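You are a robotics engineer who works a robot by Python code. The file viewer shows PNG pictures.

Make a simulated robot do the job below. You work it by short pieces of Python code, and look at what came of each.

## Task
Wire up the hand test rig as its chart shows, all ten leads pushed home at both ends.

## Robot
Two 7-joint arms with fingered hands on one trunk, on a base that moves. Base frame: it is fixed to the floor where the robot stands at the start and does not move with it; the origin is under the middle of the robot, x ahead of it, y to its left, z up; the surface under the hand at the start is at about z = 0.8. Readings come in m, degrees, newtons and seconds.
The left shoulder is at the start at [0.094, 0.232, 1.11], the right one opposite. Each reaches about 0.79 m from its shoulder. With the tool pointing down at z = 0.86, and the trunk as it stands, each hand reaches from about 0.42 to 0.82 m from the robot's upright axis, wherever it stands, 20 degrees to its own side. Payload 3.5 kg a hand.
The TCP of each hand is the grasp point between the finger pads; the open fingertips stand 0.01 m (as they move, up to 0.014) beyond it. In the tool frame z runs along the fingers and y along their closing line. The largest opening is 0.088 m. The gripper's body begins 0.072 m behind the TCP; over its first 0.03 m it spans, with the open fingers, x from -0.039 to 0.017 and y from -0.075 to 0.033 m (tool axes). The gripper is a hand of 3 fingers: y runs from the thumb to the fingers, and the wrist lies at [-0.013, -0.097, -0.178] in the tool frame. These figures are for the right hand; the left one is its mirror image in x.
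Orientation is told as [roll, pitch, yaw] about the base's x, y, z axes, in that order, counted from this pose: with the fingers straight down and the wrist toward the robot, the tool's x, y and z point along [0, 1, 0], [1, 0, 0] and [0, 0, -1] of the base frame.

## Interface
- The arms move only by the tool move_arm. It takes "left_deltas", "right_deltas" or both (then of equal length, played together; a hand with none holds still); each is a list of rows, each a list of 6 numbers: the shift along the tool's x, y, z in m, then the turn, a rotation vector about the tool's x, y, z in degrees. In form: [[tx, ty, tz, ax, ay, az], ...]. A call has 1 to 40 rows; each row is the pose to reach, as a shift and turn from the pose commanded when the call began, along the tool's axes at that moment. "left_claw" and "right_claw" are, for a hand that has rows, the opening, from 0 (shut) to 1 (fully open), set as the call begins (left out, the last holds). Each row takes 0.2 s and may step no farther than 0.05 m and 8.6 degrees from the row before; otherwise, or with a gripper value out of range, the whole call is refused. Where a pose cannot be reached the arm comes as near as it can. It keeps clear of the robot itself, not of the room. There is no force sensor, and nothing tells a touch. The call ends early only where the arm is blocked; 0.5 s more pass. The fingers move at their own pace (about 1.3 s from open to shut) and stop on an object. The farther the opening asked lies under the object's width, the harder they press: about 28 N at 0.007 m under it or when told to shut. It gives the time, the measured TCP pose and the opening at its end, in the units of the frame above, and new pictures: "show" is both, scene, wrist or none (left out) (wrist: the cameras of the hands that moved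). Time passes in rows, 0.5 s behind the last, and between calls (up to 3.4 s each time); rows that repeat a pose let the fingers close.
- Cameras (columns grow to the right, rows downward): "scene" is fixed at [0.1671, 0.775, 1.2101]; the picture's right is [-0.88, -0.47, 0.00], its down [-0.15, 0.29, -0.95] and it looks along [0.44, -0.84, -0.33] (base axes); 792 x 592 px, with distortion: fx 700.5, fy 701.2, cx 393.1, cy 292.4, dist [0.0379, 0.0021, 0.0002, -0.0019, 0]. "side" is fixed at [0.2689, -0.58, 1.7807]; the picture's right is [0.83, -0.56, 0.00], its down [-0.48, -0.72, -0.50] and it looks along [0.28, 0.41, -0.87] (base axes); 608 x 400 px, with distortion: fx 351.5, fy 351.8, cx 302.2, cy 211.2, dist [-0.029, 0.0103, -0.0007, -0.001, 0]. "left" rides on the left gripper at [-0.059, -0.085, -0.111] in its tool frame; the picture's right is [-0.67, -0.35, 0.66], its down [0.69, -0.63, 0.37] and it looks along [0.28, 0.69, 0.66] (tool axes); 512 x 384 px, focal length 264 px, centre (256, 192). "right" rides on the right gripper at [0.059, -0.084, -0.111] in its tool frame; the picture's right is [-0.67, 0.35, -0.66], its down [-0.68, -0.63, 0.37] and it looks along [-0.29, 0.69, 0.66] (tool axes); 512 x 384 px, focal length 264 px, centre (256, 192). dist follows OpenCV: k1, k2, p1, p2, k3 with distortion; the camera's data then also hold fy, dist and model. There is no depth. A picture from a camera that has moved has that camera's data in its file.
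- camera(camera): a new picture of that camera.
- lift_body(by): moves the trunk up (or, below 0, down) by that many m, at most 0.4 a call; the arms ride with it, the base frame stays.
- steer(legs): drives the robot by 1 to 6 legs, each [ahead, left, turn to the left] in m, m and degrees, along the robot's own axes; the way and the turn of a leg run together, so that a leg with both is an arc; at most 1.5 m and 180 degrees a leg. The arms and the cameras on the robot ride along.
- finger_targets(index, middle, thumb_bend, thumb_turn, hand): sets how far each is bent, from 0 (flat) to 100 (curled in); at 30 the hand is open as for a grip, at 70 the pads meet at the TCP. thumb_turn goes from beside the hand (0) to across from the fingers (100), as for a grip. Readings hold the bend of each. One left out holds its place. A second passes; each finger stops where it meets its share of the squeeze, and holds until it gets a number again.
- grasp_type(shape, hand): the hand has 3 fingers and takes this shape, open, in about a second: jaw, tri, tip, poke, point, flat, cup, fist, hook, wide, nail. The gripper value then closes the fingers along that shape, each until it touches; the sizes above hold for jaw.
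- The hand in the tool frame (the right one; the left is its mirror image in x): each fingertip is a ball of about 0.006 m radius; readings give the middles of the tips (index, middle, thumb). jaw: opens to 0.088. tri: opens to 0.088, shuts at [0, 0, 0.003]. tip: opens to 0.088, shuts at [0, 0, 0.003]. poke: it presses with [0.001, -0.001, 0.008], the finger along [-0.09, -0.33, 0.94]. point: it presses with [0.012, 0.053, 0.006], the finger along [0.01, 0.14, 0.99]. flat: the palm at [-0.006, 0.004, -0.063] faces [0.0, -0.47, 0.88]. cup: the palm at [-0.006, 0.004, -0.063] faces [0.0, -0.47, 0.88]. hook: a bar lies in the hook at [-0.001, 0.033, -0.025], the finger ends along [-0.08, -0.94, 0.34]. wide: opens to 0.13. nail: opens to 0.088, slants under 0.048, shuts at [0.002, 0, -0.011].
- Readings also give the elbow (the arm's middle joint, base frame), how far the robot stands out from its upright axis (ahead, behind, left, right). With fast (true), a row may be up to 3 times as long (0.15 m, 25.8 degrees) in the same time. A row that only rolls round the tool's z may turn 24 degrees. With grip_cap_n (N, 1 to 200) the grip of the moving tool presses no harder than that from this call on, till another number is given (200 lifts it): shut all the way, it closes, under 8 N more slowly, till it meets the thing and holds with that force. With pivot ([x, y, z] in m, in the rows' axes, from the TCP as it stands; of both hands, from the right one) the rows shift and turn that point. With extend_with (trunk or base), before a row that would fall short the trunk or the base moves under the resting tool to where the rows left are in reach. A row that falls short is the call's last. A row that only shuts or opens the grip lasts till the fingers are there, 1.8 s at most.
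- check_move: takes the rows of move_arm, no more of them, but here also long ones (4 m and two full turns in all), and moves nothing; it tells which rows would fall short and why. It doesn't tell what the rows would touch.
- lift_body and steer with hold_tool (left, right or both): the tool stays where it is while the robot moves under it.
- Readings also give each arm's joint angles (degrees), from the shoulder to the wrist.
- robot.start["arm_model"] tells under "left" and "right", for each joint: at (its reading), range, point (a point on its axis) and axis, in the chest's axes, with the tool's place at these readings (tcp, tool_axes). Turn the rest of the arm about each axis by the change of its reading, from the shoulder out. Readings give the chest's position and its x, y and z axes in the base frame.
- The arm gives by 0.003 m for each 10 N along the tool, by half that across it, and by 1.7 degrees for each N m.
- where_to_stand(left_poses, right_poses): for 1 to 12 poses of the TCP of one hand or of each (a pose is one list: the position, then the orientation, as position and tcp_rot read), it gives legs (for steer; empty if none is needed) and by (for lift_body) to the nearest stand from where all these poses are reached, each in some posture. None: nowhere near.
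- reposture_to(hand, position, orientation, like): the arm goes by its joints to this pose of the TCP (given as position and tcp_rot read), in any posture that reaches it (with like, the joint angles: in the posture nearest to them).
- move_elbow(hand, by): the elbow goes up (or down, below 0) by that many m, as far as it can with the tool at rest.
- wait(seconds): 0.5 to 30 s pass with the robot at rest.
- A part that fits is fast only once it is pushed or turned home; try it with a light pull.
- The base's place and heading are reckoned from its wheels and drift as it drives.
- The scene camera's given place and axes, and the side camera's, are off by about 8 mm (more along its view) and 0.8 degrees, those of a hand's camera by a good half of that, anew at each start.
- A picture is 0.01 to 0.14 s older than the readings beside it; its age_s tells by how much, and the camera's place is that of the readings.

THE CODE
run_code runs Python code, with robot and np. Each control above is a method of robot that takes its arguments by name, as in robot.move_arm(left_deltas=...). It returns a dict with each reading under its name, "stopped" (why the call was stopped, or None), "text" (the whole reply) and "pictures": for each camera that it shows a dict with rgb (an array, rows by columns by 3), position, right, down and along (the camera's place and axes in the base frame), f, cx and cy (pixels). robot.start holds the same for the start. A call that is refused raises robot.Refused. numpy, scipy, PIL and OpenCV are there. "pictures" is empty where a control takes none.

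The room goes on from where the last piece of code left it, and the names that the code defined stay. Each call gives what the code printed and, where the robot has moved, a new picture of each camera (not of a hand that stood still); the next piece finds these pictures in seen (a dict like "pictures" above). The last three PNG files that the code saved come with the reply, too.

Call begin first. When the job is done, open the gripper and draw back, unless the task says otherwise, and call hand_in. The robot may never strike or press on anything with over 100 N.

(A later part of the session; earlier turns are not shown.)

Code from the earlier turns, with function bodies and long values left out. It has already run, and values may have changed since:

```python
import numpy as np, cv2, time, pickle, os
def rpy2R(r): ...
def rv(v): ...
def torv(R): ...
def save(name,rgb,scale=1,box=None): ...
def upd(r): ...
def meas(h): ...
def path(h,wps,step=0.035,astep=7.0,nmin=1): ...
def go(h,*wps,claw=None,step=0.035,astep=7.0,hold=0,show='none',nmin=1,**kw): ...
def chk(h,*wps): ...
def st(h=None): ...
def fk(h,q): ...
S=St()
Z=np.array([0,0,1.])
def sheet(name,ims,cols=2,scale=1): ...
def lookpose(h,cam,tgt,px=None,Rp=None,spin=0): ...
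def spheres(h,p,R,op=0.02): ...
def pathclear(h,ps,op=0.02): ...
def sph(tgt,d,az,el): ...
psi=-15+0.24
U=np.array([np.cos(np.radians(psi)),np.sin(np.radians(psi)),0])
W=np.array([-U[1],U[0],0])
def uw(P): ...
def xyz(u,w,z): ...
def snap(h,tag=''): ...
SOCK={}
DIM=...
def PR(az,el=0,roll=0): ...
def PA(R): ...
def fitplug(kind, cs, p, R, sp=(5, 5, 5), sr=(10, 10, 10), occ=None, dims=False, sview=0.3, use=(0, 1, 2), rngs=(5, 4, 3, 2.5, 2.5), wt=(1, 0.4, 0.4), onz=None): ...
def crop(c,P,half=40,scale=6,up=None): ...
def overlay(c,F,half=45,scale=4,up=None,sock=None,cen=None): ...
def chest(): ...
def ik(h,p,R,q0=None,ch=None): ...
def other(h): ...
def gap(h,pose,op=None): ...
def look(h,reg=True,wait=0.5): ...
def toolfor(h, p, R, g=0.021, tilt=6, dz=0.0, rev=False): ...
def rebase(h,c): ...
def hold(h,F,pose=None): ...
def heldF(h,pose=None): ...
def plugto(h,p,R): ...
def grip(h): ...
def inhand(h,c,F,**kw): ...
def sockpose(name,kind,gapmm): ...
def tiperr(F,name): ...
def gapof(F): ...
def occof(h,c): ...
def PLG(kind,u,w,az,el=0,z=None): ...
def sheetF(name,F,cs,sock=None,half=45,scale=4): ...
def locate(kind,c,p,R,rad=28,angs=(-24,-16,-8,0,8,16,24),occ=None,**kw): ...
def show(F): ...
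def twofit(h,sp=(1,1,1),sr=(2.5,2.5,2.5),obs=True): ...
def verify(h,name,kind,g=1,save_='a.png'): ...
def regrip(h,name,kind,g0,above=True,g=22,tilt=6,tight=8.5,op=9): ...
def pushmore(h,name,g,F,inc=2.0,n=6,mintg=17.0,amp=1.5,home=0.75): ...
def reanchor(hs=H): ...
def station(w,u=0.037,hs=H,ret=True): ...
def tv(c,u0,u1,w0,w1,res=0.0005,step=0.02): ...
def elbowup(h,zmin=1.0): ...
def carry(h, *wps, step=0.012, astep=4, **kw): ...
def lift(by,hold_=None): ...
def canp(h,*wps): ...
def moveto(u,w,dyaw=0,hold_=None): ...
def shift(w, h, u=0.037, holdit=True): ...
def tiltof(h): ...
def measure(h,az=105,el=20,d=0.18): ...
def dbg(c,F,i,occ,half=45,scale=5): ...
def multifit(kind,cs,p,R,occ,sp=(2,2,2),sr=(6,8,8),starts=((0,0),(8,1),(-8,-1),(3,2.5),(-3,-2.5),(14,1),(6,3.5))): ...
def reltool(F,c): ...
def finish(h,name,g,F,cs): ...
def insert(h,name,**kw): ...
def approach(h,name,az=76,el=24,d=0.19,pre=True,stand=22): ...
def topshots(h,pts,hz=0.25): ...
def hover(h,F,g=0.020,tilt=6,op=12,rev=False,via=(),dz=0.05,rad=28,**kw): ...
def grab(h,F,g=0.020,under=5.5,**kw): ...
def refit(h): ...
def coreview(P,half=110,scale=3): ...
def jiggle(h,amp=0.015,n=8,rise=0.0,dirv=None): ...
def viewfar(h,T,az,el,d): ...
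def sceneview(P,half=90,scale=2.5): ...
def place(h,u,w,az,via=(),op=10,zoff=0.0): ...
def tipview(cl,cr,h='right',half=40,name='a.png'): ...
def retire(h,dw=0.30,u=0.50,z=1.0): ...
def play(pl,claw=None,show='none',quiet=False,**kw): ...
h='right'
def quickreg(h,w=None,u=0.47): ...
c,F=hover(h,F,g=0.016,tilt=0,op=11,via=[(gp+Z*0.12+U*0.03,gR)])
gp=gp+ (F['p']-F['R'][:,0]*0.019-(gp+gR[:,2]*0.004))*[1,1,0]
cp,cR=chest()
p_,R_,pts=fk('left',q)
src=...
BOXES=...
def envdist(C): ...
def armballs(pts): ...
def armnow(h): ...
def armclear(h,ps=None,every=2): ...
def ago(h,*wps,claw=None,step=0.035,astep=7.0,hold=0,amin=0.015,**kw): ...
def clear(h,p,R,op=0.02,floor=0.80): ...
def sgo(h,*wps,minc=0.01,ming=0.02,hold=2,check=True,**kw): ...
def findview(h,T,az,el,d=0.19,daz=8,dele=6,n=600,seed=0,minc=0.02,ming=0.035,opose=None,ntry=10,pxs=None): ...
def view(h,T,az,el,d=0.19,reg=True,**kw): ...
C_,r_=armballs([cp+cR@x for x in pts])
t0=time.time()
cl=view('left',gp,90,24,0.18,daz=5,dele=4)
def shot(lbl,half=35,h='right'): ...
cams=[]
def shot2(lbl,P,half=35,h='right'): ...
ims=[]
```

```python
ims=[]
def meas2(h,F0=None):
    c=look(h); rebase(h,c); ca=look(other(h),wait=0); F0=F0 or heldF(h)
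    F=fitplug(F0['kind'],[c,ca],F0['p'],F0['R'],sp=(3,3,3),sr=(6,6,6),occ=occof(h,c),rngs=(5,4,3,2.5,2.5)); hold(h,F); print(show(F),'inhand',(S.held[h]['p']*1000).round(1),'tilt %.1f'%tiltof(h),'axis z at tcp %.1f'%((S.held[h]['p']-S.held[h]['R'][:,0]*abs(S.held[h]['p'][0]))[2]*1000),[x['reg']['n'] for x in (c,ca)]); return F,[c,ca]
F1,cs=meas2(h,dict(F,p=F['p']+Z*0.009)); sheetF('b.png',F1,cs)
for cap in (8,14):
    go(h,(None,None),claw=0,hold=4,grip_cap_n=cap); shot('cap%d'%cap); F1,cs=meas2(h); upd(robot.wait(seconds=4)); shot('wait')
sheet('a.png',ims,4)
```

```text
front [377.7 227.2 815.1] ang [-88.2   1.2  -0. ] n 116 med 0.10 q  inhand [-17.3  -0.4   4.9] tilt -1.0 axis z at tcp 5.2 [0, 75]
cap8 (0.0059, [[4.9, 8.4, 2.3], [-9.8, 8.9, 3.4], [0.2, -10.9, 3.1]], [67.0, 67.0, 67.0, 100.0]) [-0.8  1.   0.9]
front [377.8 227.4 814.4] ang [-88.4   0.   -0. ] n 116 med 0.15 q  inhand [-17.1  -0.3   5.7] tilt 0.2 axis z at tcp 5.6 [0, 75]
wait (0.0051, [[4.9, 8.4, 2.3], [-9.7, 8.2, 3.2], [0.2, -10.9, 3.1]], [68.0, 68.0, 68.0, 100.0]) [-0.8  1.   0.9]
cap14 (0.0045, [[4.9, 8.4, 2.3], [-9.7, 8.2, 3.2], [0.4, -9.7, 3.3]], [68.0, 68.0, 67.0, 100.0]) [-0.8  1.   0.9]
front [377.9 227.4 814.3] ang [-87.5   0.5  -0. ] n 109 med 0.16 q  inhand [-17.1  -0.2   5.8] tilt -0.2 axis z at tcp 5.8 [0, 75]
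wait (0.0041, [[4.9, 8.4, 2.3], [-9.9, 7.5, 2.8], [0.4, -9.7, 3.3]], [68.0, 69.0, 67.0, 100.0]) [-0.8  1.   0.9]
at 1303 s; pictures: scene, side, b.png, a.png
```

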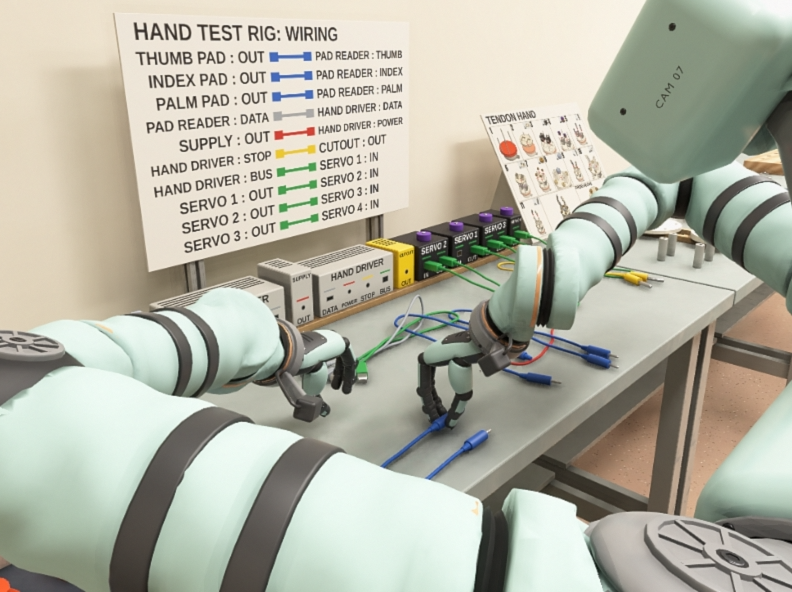

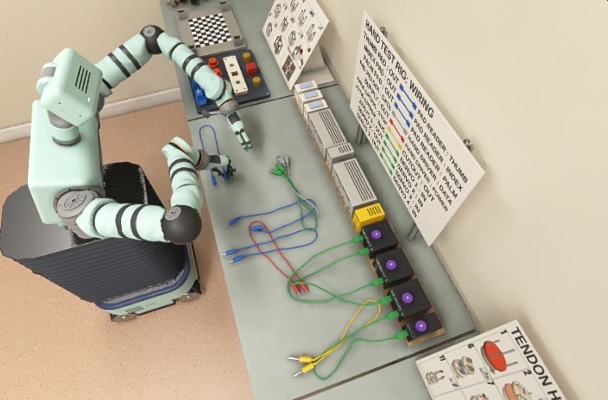

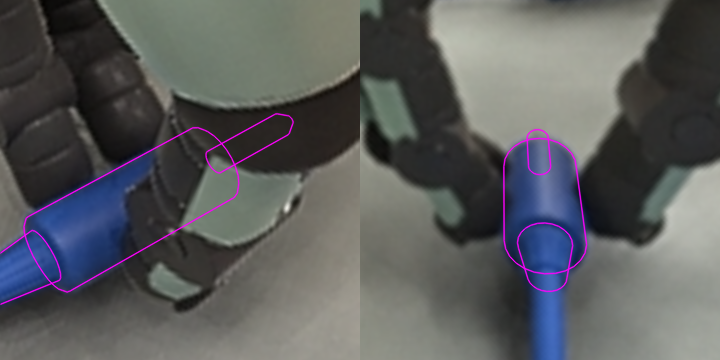

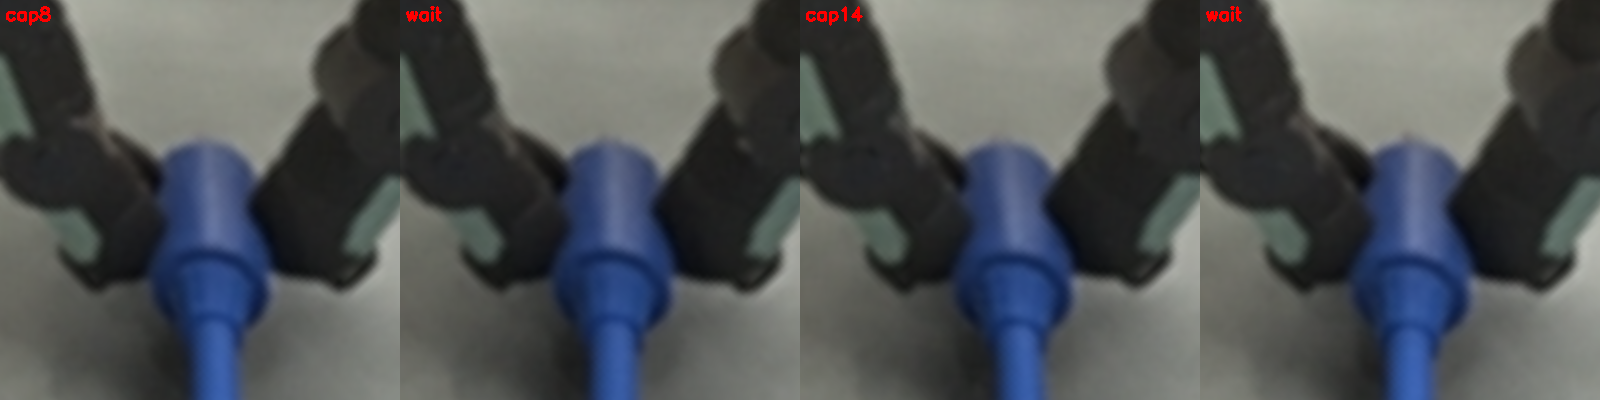

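```python
go(h,(S.cmd[h][0]-Z*0.008,None),step=0.003,hold=1); go(h,(None,None),claw=22/88,hold=4,grip_cap_n=5)
go(h,(S.cmd[h][0]+Z*0.05,None),step=0.01,hold=1)
upd(robot.grasp_type(shape='nail',hand=h)); go(h,(None,None),claw=21/88,hold=6)
c=look(h); rebase(h,c); F=locate('blue',c,F['p'],F['R'],15); print(show(F),grip(h))
gp,gR=toolfor(h,F['p'],F['R'],0.016,0); t=np.array(S.r[h+'_fingertips']); mid=(t[0]+t[2])/2; mid[2]=-0.0108
gp=gp-gR@mid*[1,1,0]; gp[2]=0.7965
ims=[]
def shot(lbl,half=40,h='right',dz=0.011):
    c=look(other(h),False,wait=0.5); a,M_=crop(c,S.cmd[h][0]+Z*dz,half,200/half,Z); cv2.putText(a,lbl,(5,20),0,0.6,(255,0,0),2); ims.append(a); print(lbl,grip(h),((meas(h)[0]-S.cmd[h][0])*1000).round(1))
go(h,(gp+Z*0.02,gR),step=0.015); go(h,(gp+Z*0.003,gR),step=0.004,hold=1); shot('+3')
go(h,(gp-Z*0.001,gR),step=0.002,hold=1); shot('-1')
sheet('a.png',ims,4)
```

```text
front [378.7 227.2 805.7] ang [-87.5   0.1  -0. ] n 131 med 0.06 q 1.13 (0.0213, [[1.7, 17.1, -10.3], [-7.3, -3.0, -39.7], [1.9, -17.7, -11.7]], [71.0, 93.0, 50.0, 100.0])
+3 (0.0213, [[1.7, 17.1, -10.3], [-7.3, -3.0, -39.7], [1.9, -17.7, -11.7]], [71.0, 93.0, 50.0, 100.0]) [-1.6 -0.6 -0.7]
-1 (0.0219, [[1.8, 17.1, -10.2], [-7.3, -3.0, -39.7], [1.9, -17.7, -11.7]], [71.0, 93.0, 50.0, 100.0]) [-0.7 -0.9 -0.7]
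at 1317 s; pictures: scene, right, side, a.png
```

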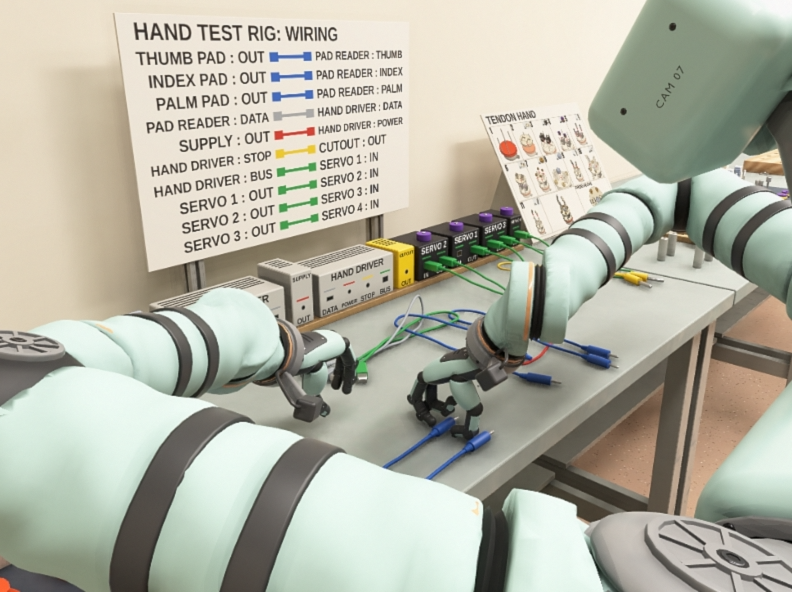

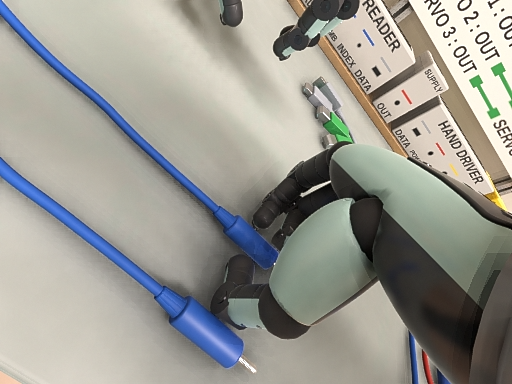

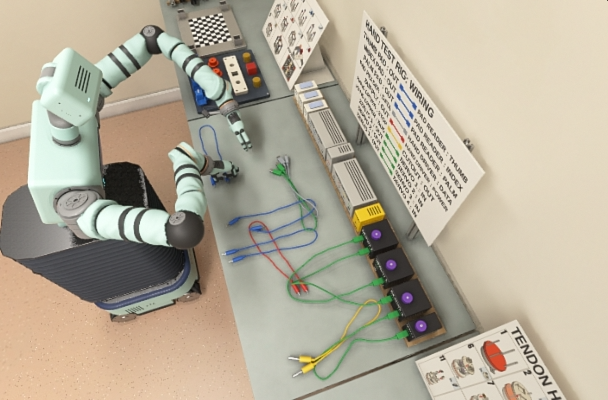

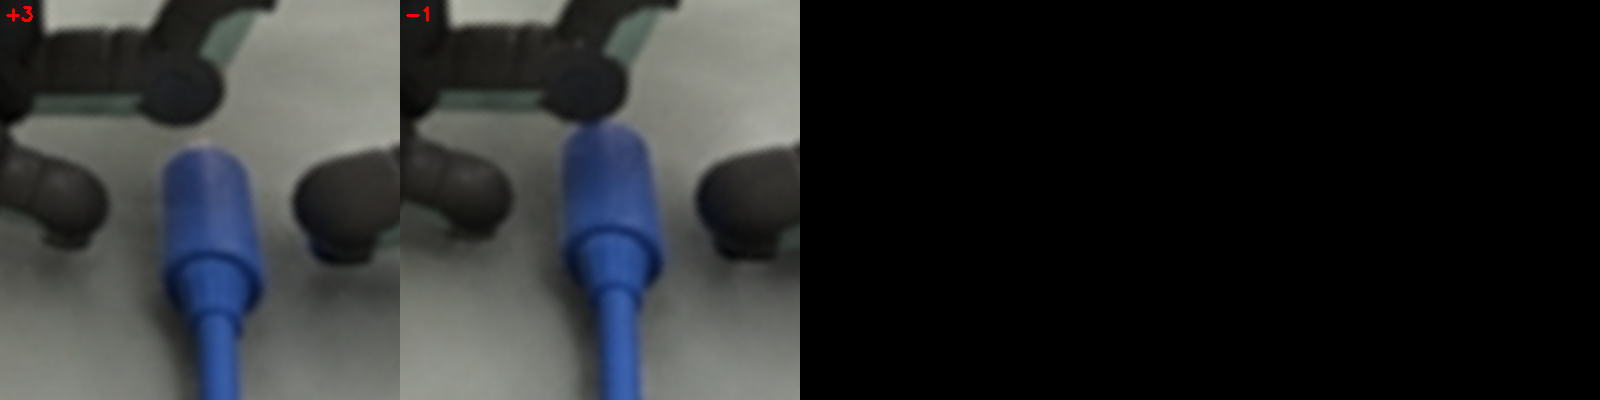

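```python
ims=[]
go(h,(gp-Z*0.002,gR),step=0.002,hold=1)
go(h,(None,None),claw=0,hold=8,grip_cap_n=5); shot('cap5')
go(h,(gp+Z*0.008,None),step=0.004,hold=1); shot('lift')
F1,cs=meas2(h,dict(F,p=F['p']+Z*0.009)); sheetF('b.png',F1,cs)
upd(robot.wait(seconds=15)); shot('wait15'); F1,cs=meas2(h)
go(h,(None,None),claw=0,hold=4,grip_cap_n=12); upd(robot.wait(seconds=5)); shot('cap12'); F1,cs=meas2(h)
sheet('a.png',ims,4)
```

```text
cap5 (0.0075, [[3.6, 8.0, -10.9], [-6.1, -2.4, -48.0], [2.1, -11.9, -11.9]], [74.0, 99.0, 50.0, 100.0]) [ 0.6 -0.3  0.5]
lift (0.0069, [[2.5, 7.9, -10.5], [-6.1, -2.4, -48.0], [2.1, -11.9, -11.9]], [74.0, 99.0, 50.0, 100.0]) [-0.7 -1.6 -0.4]
front [378.5 228.8 815.8] ang [-85.9   0.3  -0. ] n 143 med 0.15 q  inhand [-13.2  -0.5 -10.7] tilt -0.3 axis z at tcp -10.7 [0, 75]
wait15 (0.0079, [[2.5, 8.6, -10.0], [-6.1, -2.4, -48.0], [2.1, -11.9, -11.9]], [74.0, 99.0, 50.0, 100.0]) [-1.  -2.2 -1.1]
front [378.3 228.7 815.9] ang [-86.3  -0.1  -0. ] n 144 med 0.13 q  inhand [-13.2  -0.7 -10.8] tilt 0.1 axis z at tcp -10.8 [0, 75]
cap12 (0.0075, [[4.1, 8.1, -11.2], [-6.9, -1.8, -48.3], [3.2, -11.0, -12.3]], [75.0, 100.0, 50.0, 100.0]) [-1.  -2.1 -1.1]
front [377.5 230.4 815.4] ang [-90.1  -2.   -0.1] n 116 med 0.13 q  inhand [-11.4  -1.5 -10.3] tilt 2.0 axis z at tcp -10.7 [0, 75]
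at 1345 s; pictures: scene, right, side, b.png, a.png
```

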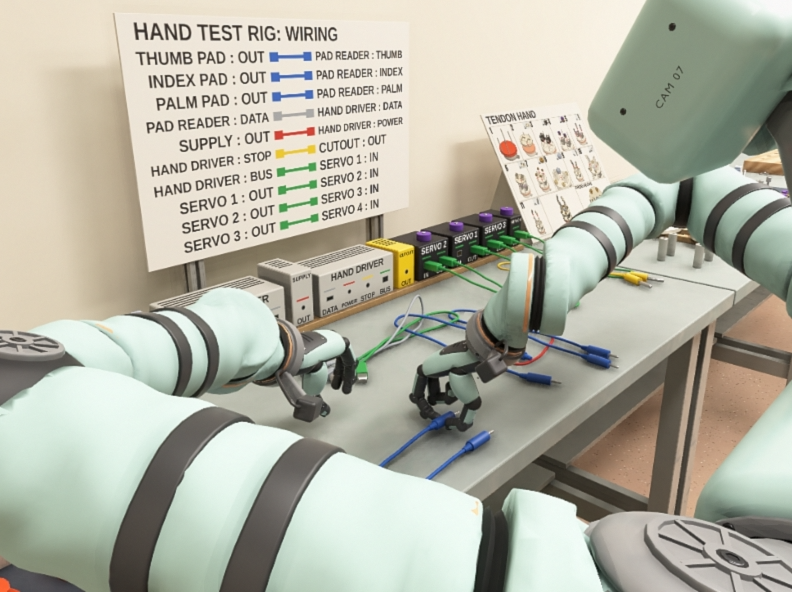

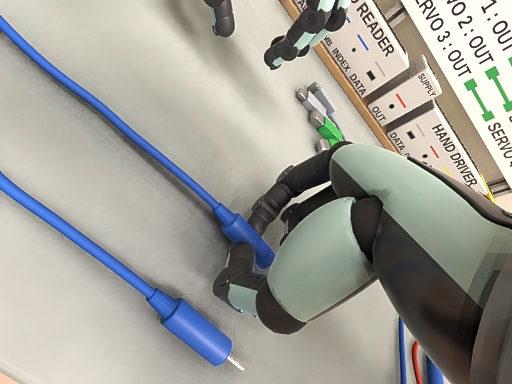

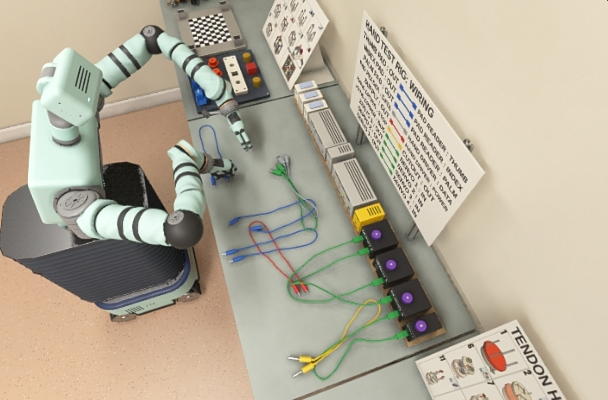

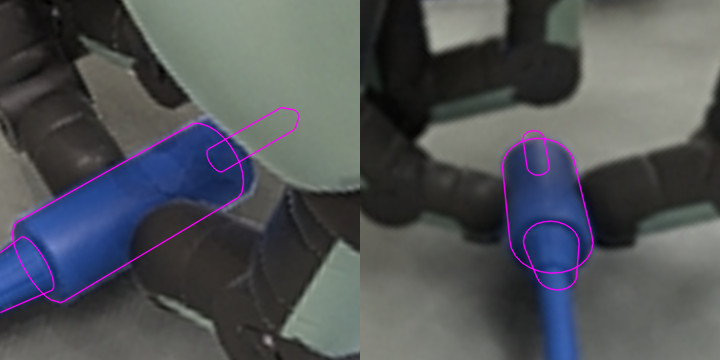

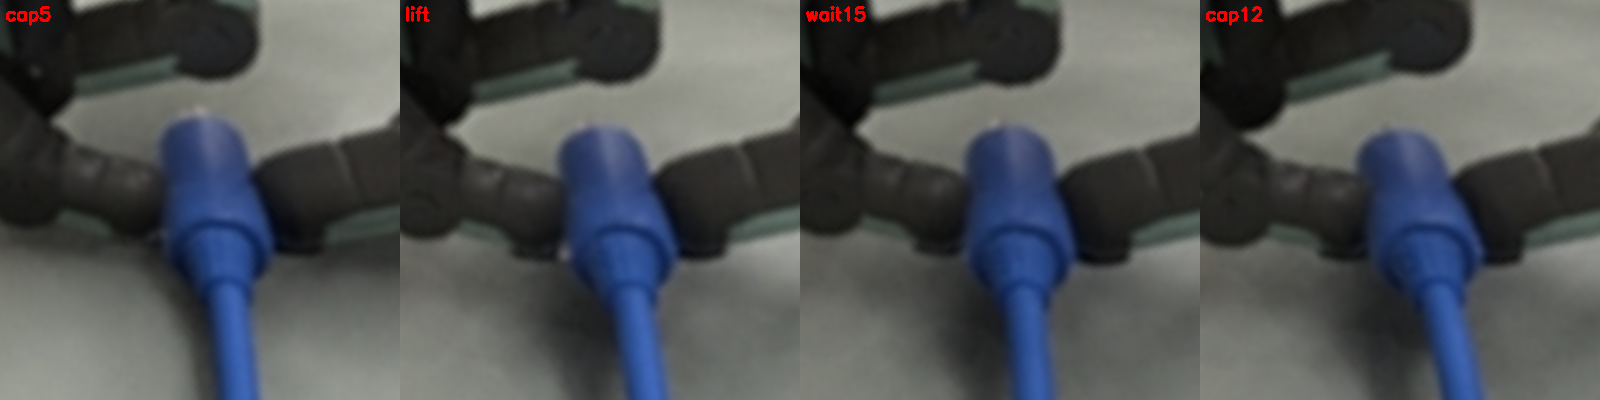

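```python
src='''
def shape(h,s,op=None,cap=None):
    if S.r[h+'_shape']!=s: upd(robot.grasp_type(shape=s,hand=h))
    if op is not None: go(h,(None,None),claw=op/88,hold=5,**({'grip_cap_n':cap} if cap else {}))
def nailpose(h,p,R,g=0.018):
    gp,gR=toolfor(h,p,R,g,0); mid=np.array([0.002*(1 if h=='right' else -1),-0.0005,-0.0108]); return gp-gR@mid,gR
def nhover(h,F,g=0.018,via=(),dz=0.06,rad=28,op=10,**kw):
    kind=F['kind']; gp,gR=nailpose(h,F['p'],F['R'],g)
    sgo(h,*via,(gp+Z*dz,gR),hold=1); shape(h,'nail',DIM[kind][1]+op,5); elbowup(h,1.0)
    c=look(h); rebase(h,c); F2=locate(kind,c,F['p'],F['R'],rad,**kw); print('nhover',show(F2),'reg',c['reg']['n']); return c,F2
def ngrab(h,F,g=0.018,cap=5,zt=0.7945,lift=0.012):
    gp,gR=nailpose(h,F['p'],F['R'],g); gp[2]=zt
    go(h,(gp+Z*0.022,gR),step=0.015); go(h,(gp,gR),step=0.004,hold=1)
    go(h,(None,None),claw=0,hold=8,grip_cap_n=cap); go(h,(gp+Z*lift,gR),step=0.004,hold=1)
    c=look(h); rebase(h,c); tp,tR=S.cmd[h]; p=F['p'].copy(); p[2]=(tp+tR@[0,0,-0.0107])[2]
    Fb=fitplug(F['kind'],[c],p,F['R'],sp=(2,2,0.7),sr=(8,4,6),use=(0,2)); hold(h,Fb); print('nheld',show(Fb),(S.held[h]['p']*1000).round(1),grip(h)); return c,Fb
def nplace(h,u,w,az,via=(),op=10,zt=0.7965):
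    kind=S.held[h]['kind']; F=PLG(kind,u,w,az); g=abs(S.held[h]['p'][0])+0.002; gp,gR=nailpose(h,F['p'],F['R'],g); gp[2]=zt
    sgo(h,*via,(gp+Z*0.03,gR),step=0.012,astep=4,minc=0.0,hold=1); c=look(h); rebase(h,c)
    go(h,(gp,gR),step=0.004,hold=1); go(h,(None,None),claw=(DIM[kind][1]+op)/88,hold=5); go(h,(gp+Z*0.06,gR),step=0.008); return F
def npose(h,u,w,z,az,el=0,g=0.018): return nailpose(h,xyz(u/1000,w/1000,z/1000),PR(az,el),g)
'''
open('lib35.py','w').write(src); exec(src)
go(h,(None,None),claw=0,hold=1,grip_cap_n=6)
retire('left',0.36,0.55,1.05)
FB1a=nplace(h,630,350,0,via=[npose(h,400,250,840,-80),npose(h,480,320,850,-45),npose(h,570,350,850,-10)])
c=look(h); FB1a=locate('blue',c,FB1a['p'],FB1a['R']); print(show(FB1a),c['reg']['n'])
```

```text
Traceback (most recent call last):
  File "code131", line 26, in <module>
    FB1a=nplace(h,630,350,0,via=[npose(h,400,250,840,-80),npose(h,480,320,850,-45),npose(h,570,350,850,-10)])
RuntimeError: right hand would fall short: row 6 (row 6: the arm is stretched; short by 0.048 m and 7.0 degrees; no clear posture reaches the last pose from here; it does with the base 0.1 m ahead and 0.0 to the left; with extend_with the robot looks for a place from which the rows are in reach)
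right fingertips at the last pose, as now bent (base frame): [[0.685, 0.188, 0.834], [0.692, 0.175, 0.873], [0.681, 0.168, 0.835]]
at 1351 s; pictures: scene, left, side
```

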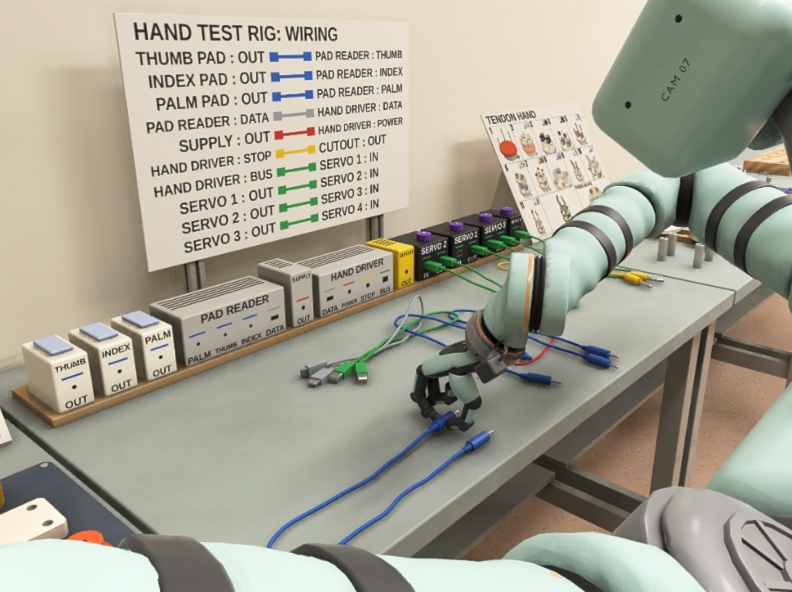

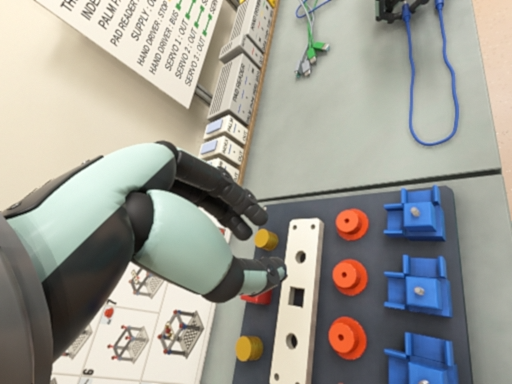

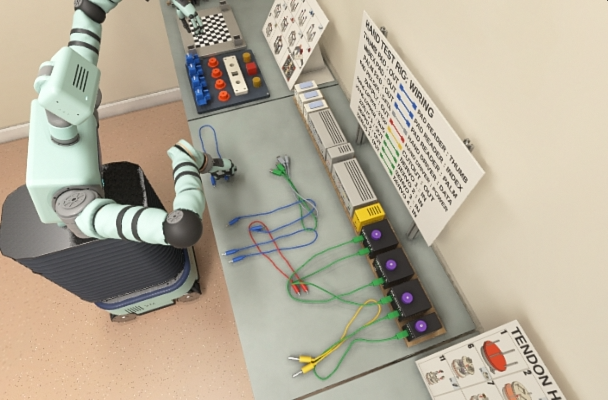

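```python
FB1a=nplace(h,535,345,-15,via=[npose(h,400,250,840,-80),npose(h,480,320,850,-45)])
c=look(h); FB1a=locate('blue',c,FB1a['p'],FB1a['R']); print(show(FB1a),c['reg']['n'])
a=snap('scene'); b=snap('side'); save('a.png',tv(b,0.25,0.72,0.1,0.6,0.0008,0.05))
```

```text
front [536.1 338.8 805.7] ang [-18.6   0.    0. ] n 136 med 0.09 q 1.2 23
at 1363 s; pictures: scene, right, side, a.png
```

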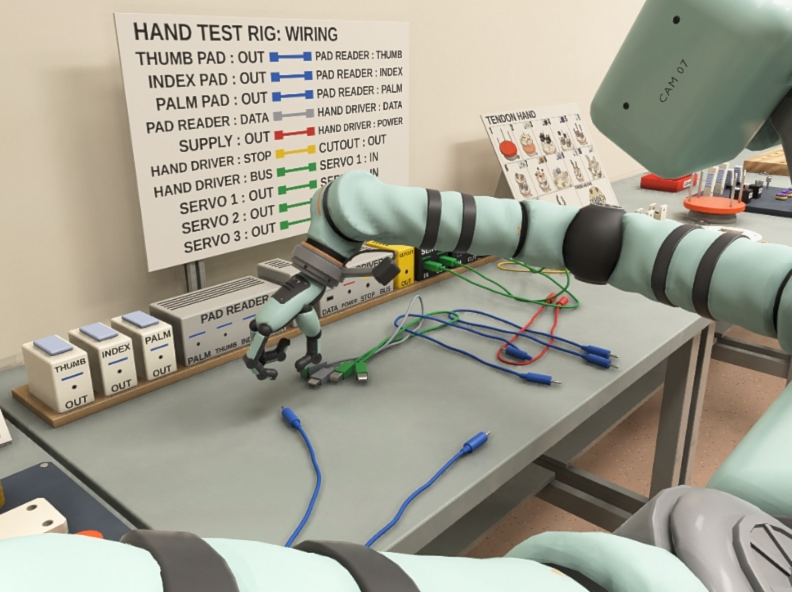

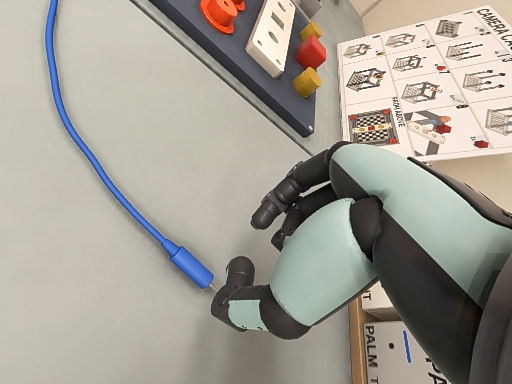

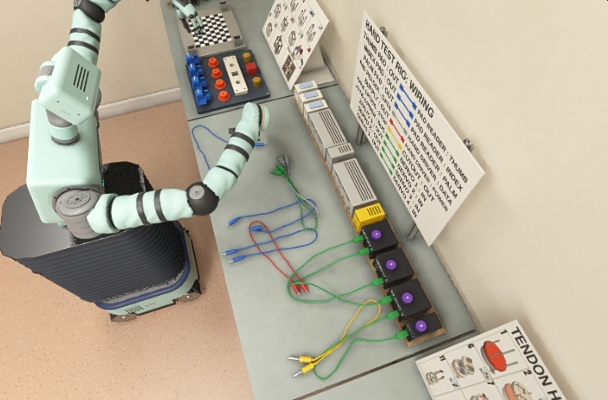

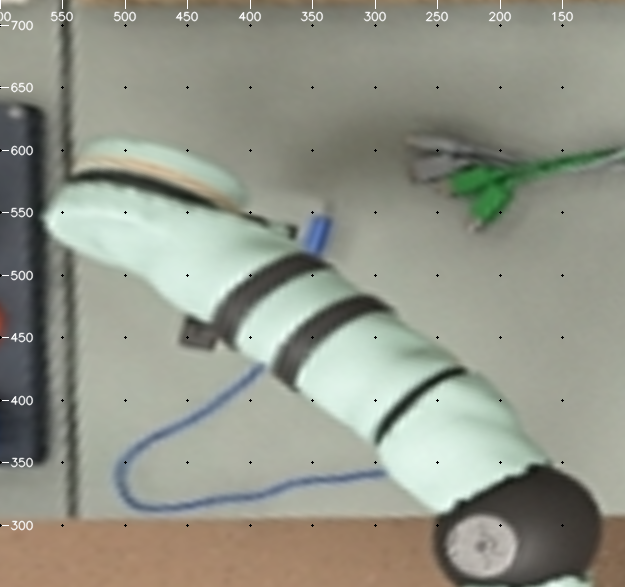

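```python
F=PLG('blue',335,227,-85)
c,F=nhover(h,F,via=[npose(h,470,300,900,-45),npose(h,380,230,900,-80)])
assert F['q']>0.85
c,Fb=ngrab(h,F)
save('a.png',overlay(c,Fb,60,5))
FB1b=nplace(h,490,275,-25,via=[npose(h,370,235,845,-75),npose(h,430,260,850,-50)])
c=look(h); FB1b=locate('blue',c,FB1b['p'],FB1b['R']); print(show(FB1b),c['reg']['n'])
```

```text
nhover front [331.4 228.5 805.7] ang [-87.9  -0.   -0. ] n 145 med 0.09 q 1.11 reg 0
nheld front [330.1 230.3 819. ] ang [-84.9   2.8  -0.1] n 123 med 0.11 q  [-15.   -2.9 -10.6] (0.0048, [[3.0, 7.1, -10.4], [-7.2, -2.3, -48.1], [0.9, -12.0, -11.6]], [74.0, 99.0, 50.0, 100.0])
front [489.9 272.5 805.7] ang [-25.9   0.1   0. ] n 131 med 0.04 q 1.18 17
at 1386 s; pictures: scene, right, side, a.png
```

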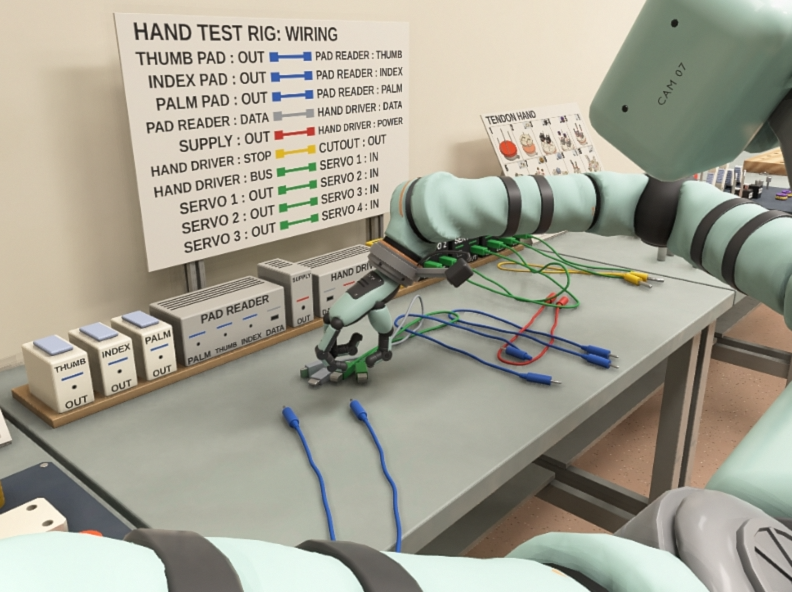

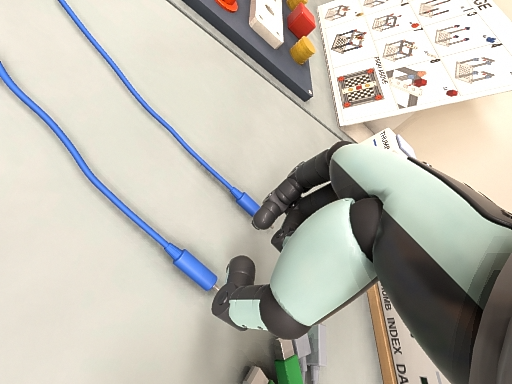

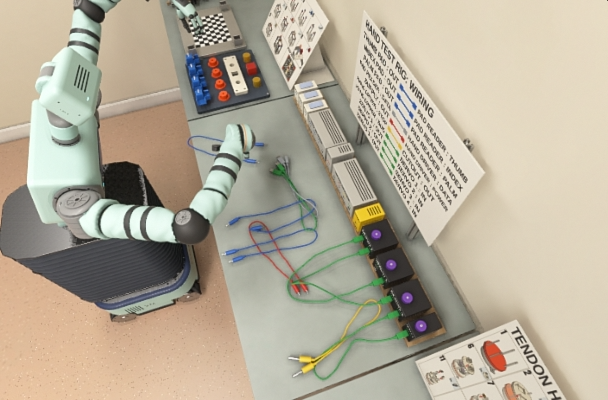

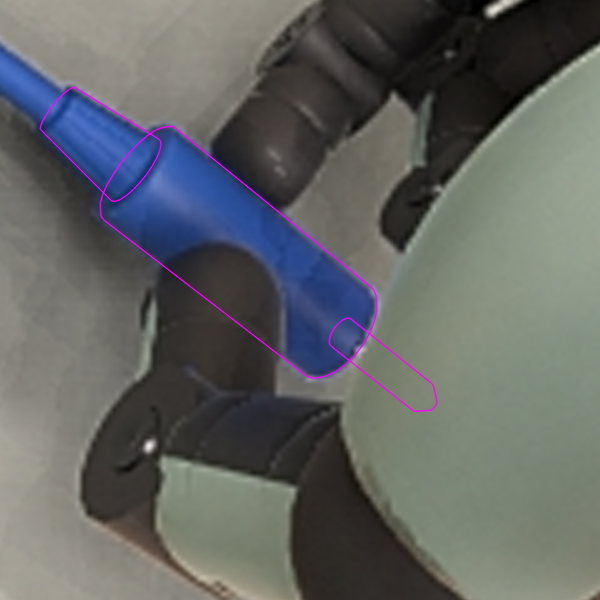

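```python
src='''
def jpose(h,p,R,g=0.020,roll=3,tilt=0):
    gp,gR=toolfor(h,p,R,g,tilt); C=gp.copy(); gR=rv(gR[:,0]*-roll)@gR; return C-gR@np.array([0,-0.0004,0.0045]),gR
def jhover(h,F,g=0.020,via=(),dz=0.05,rad=28,op=11,**kw):
    kind=F['kind']; gp,gR=jpose(h,F['p'],F['R'],g); want=DIM[kind][1]+op
    if S.r[h+'_shape']!='jaw': shape(h,'jaw')
    sgo(h,*via,(gp+Z*dz,gR),claw=want/88,hold=2,grip_cap_n=10)
    if abs(S.r[h+'_gripper_width']*1000-want)>3: go(h,(None,None),claw=want/88,hold=5)
    elbowup(h,1.0); c=look(h); rebase(h,c); F2=locate(kind,c,F['p'],F['R'],rad,occ=occof(h,c),**kw); print('jhover',show(F2),'reg',c['reg']['n']); return c,F2
def axoff(h):
    d=S.held[h]; return float((d['p']-d['R'][:,0]*abs(d['p'][0]))[2]*1000)
def jgrab(h,F,g=0.020,cap=4,zt=0.8085,lift=0.012):
    gp,gR=jpose(h,F['p'],F['R'],g); gp[2]=zt
    go(h,(gp+Z*0.014,gR),step=0.015); go(h,(gp,gR),step=0.004,hold=1)
    go(h,(None,None),claw=0,hold=7,grip_cap_n=cap); go(h,(gp+Z*lift,gR),step=0.004,hold=1)
    c=look(h); rebase(h,c); tp,tR=S.cmd[h]; p=F['p'].copy(); p[2]=tp[2]-(0.8105-0.8-DIM[F['kind']][2]/2000)
    Fb=inhand(h,c,dict(F,p=p),sp=(2,2,0.8),sr=(8,4,6)); hold(h,Fb); print('jheld',show(Fb),(S.held[h]['p']*1000).round(1),grip(h)); return c,Fb
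'''
open('lib36.py','w').write(src); exec(src)
go(h,(S.cmd[h][0]+Z*0.08,None)); shape('right','jaw',26,10)
retire('right',0.27); retire('left',0.27,0.5,1.05)
moveto(0.035,0.38); quickreg('right',0.26); retire('right',0.27)
h='left'; gp,gR=jpose(h,FB1a['p'],FB1a['R'])
c,F=jhover(h,FB1a,via=[(gp+Z*0.13+W*0.05,gR)]); save('a.png',overlay(c,F,60,5)); st(); print(armclear('left'))
```

```text
base [0.034 0.388 0.22 ]
restand {'n': 215, 'med': 0.09, 'dx': array([-0.31,  0.46,  0.69, -0.02, -0.  , -0.09]), 'sd': array([0.27, 0.17, 0.39, 0.02, 0.09, 0.02])}
jhover front [535.8 337.5 805.8] ang [-22.9   0.1  -0. ] n 117 med 0.04 q 1.09 reg 29
left [0.5873, 0.2028, 0.8611] [0.2, -2.9, -124.2] w 0.0237 q [113.8, 49.2, -77.1, 100.2, 142.2, -65.5, -23.5] elb [0.6291, 0.5715, 1.0409]
right [0.5468, -0.021, 0.9988] [0.2, 0.1, 34.8] w 0.0257 q [117.6, 102.7, -68.0, 112.6, 145.3, -82.5, 14.9] elb [0.2167, -0.1787, 1.0861]
0.06365118568615752
at 1407 s; pictures: scene, right, left, side, a.png
```

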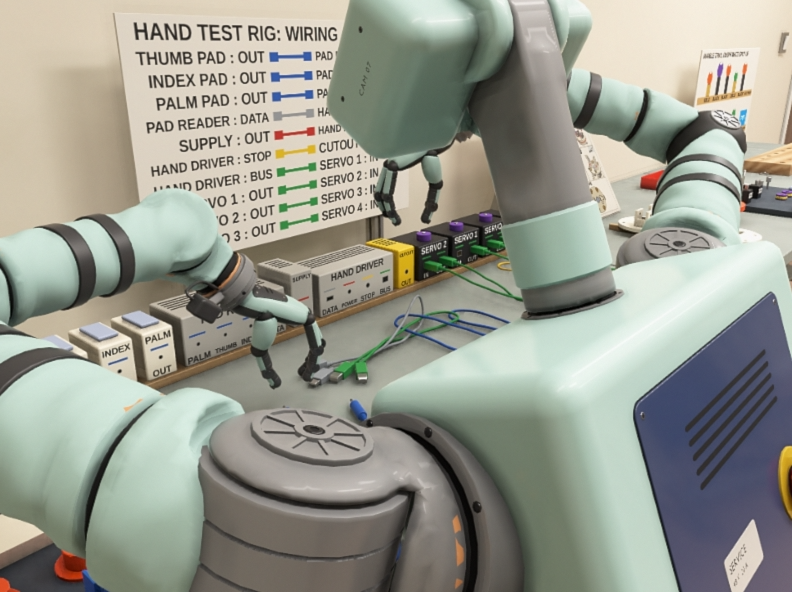

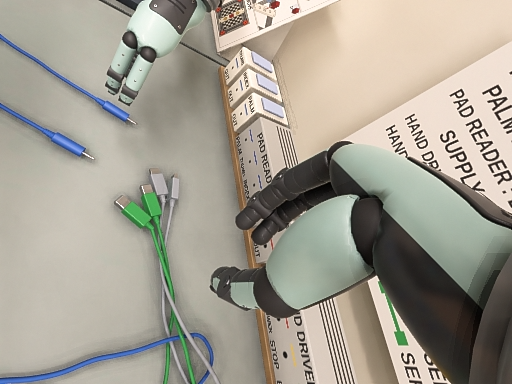

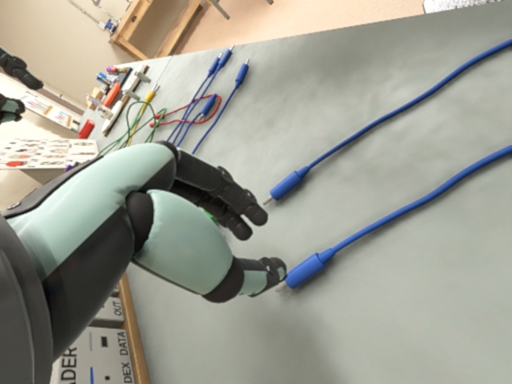

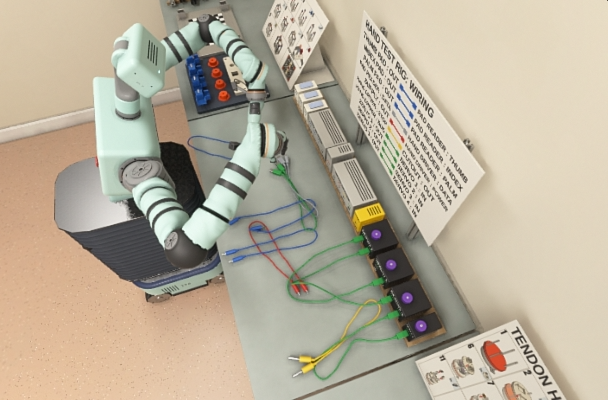

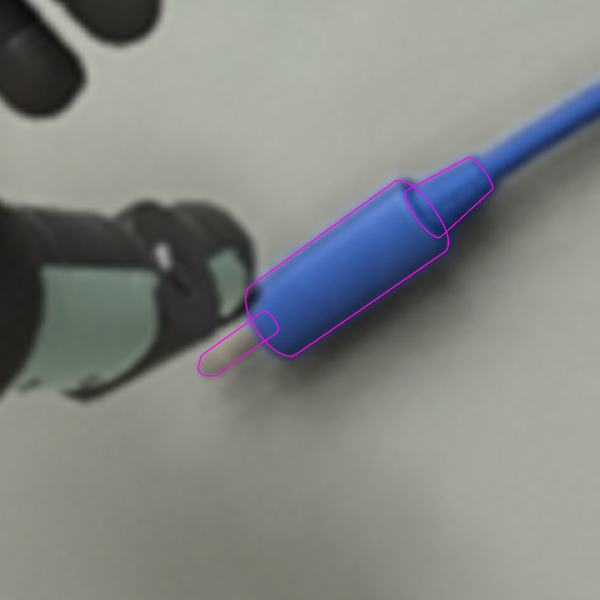

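```python
src='''
def approach(h,name,az=76,el=24,d=0.19,pre=True,stand=22,via=()):
    kind=S.held[h]['kind']; L=DIM[kind][3]; sg=1 if h=='right' else -1; s_=SOCK[name]; ims=[]
    if pre:
        carry(h,*via,(s_[0]*1000-L-50,s_[1]*1000,852,0),(s_[0]*1000-L-stand,s_[1]*1000,s_[2]*1000,0),step=0.016,astep=5,hold=0)
        elbowup(h,0.97); t=chk(h,plugto(h,*sockpose(name,kind,-8)))
        if 'every row' not in t: raise RuntimeError(t[:400])
        view(other(h),xyz(*s_)-U*(L/2000+0.012),sg*az,el,d,daz=5)
    c=look(h); rebase(h,c); ca=look(other(h),wait=0); F0=inhand(h,c,heldF(h),rngs=(6,5,4,3,2.5))
    if F0['n']<25: raise RuntimeError('plug not seen in the grip')
    F=multifit(kind,[c,ca],F0['p'],F0['R'],occof(h,c)); hold(h,F); ims.append(overlay(ca,F,45,4,Z,s_))
    print(' first reg',c['reg']['n'],ca['reg']['n'],'n',F['n'],'inl %.0f'%F['inl'],'tip',tiperr(F,name),'ang',PA(F['R']).round(1),'ax %.1f'%axoff(h),S.r['time_s'])
    for i,gm in enumerate((L+8,L+3,L+3,L+3)):
        go(h,plugto(h,*sockpose(name,kind,gm)),step=0.004,astep=2,hold=1)
        F,cs=twofit(h); e=tiperr(F,name); a=PA(F['R']); print(' reg',[c['reg']['n'] for c in cs],'n',F['n'],'inl %.0f'%F['inl'],'tip',e,'ang',a.round(1),'ax %.1f'%axoff(h),S.r['time_s'])
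        if i>=1 and np.hypot(e[1],e[2])<0.5 and max(abs(a[:2]))<1.5: break
    print(' inhand',S.held[h]['p'].round(4),'tilt %.1f'%tiltof(h),'elbows',S.r['left_elbow'][2],S.r['right_elbow'][2],S.r[h+'_gripper_width'])
    sheet('b.png',ims+[overlay(c_,F,45,4,Z,s_) for c_ in cs],3); F['ok']=np.hypot(e[1],e[2])<0.9 and F['inl']>50
    return F,cs
'''
open('lib37.py','w').write(src); exec(src)
c,Fb=jgrab(h,F); print(S.r['time_s'],S.roll)
F,cs=approach(h,'thumb',via=[(560,380,850,-10),(600,460,855,5)])
```

```text
jheld front [535.9 340.5 813.8] ang [-23.5  -0.6  -0. ] n 61 med 0.23 q  [19.1 -2.5  5.1] (0.0049, [[-5.0, 6.8, 3.9], [10.3, 7.0, 4.0], [0.3, -13.7, 2.8]], [69.0, 69.0, 65.0, 100.0])
1413.6 0
 first reg 37 45 n 90 inl 62 tip [-19.19   3.16   2.35] ang [3.  6.  2.5] ax 5.6 1426.5
 reg [0, 43] n 99 inl 53 tip [-10.21   0.25  -0.58] ang [-0.6 -0.1  2.4] ax 4.7 1428.4
 reg [0, 43] n 97 inl 54 tip [-3.86  0.24  0.28] ang [0.  0.1 2.7] ax 4.9 1429.9
 inhand [ 0.0188 -0.004   0.003 ] tilt -5.8 elbows 1.0016 0.959 0.003
at 1430 s; pictures: scene, right, left, side, b.png
```

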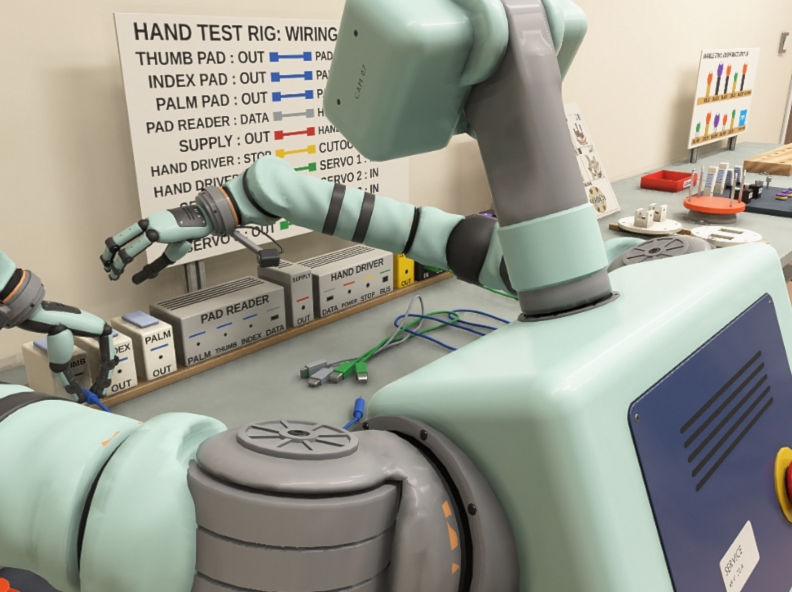

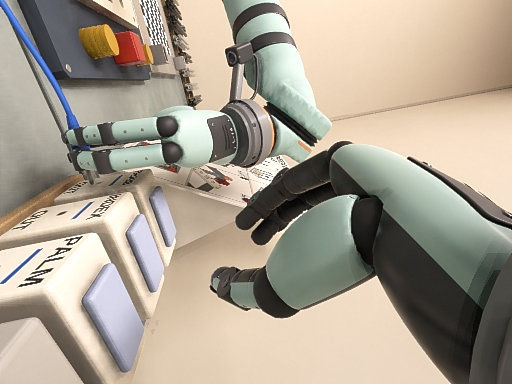

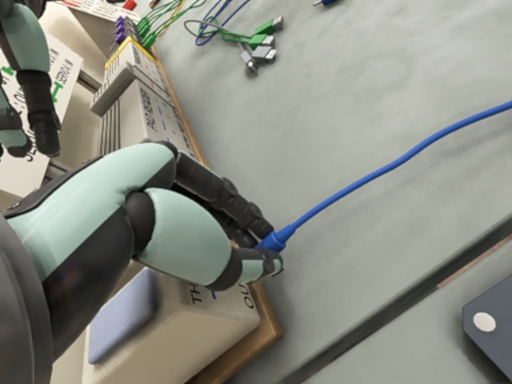

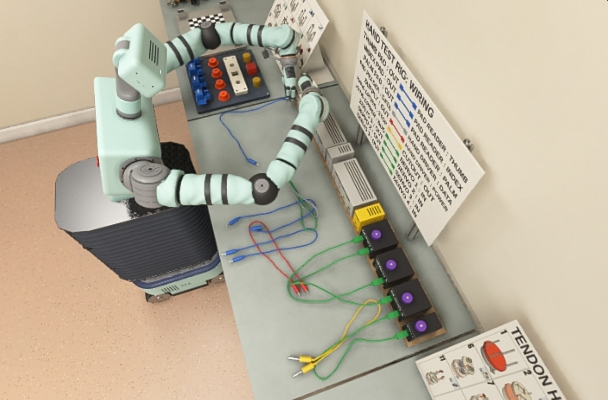

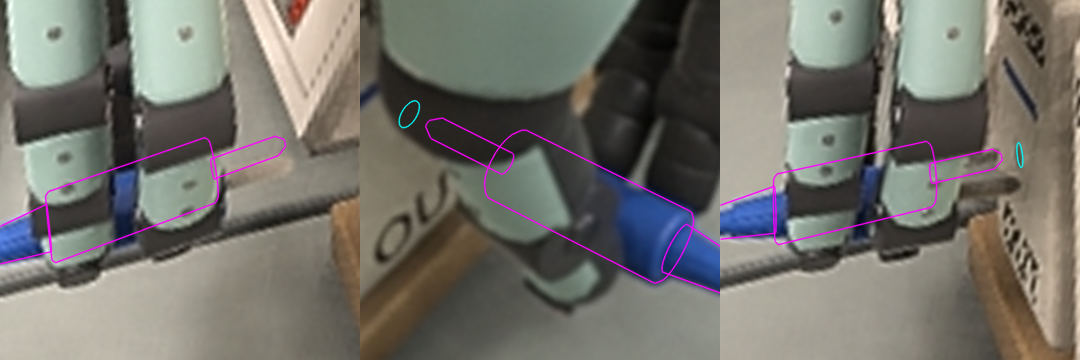

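```python
c,ca=cs
a,Ma=crop(ca,F['p']-F['R'][:,0]*0.008,45,9,Z); b,Mb=crop(c,F['p']-F['R'][:,0]*0.02,45,9,Z)
sheet('a.png',[a,b],2); print(uw(ca['position']),uw(c['position']),ca['reg'],grip(h),uw(S.cmd[h][0]))
```

```text
[0.6564 0.2866 0.956 ] [0.6309 0.5859 0.9633] {'n': 43, 'med': 0.17, 'dx': array([ 0.24, -1.58, -0.41, -0.08,  0.04, -0.02]), 'sd': array([0.3 , 0.23, 0.32, 0.06, 0.1 , 0.07])} (0.003, [[-5.2, 6.6, 3.7], [9.1, 7.2, 3.7], [-0.7, -13.0, 3.3]], [69.0, 69.0, 68.0, 100.0]) [0.6785 0.4971 0.8443]
at 1430 s; pictures: a.png
```

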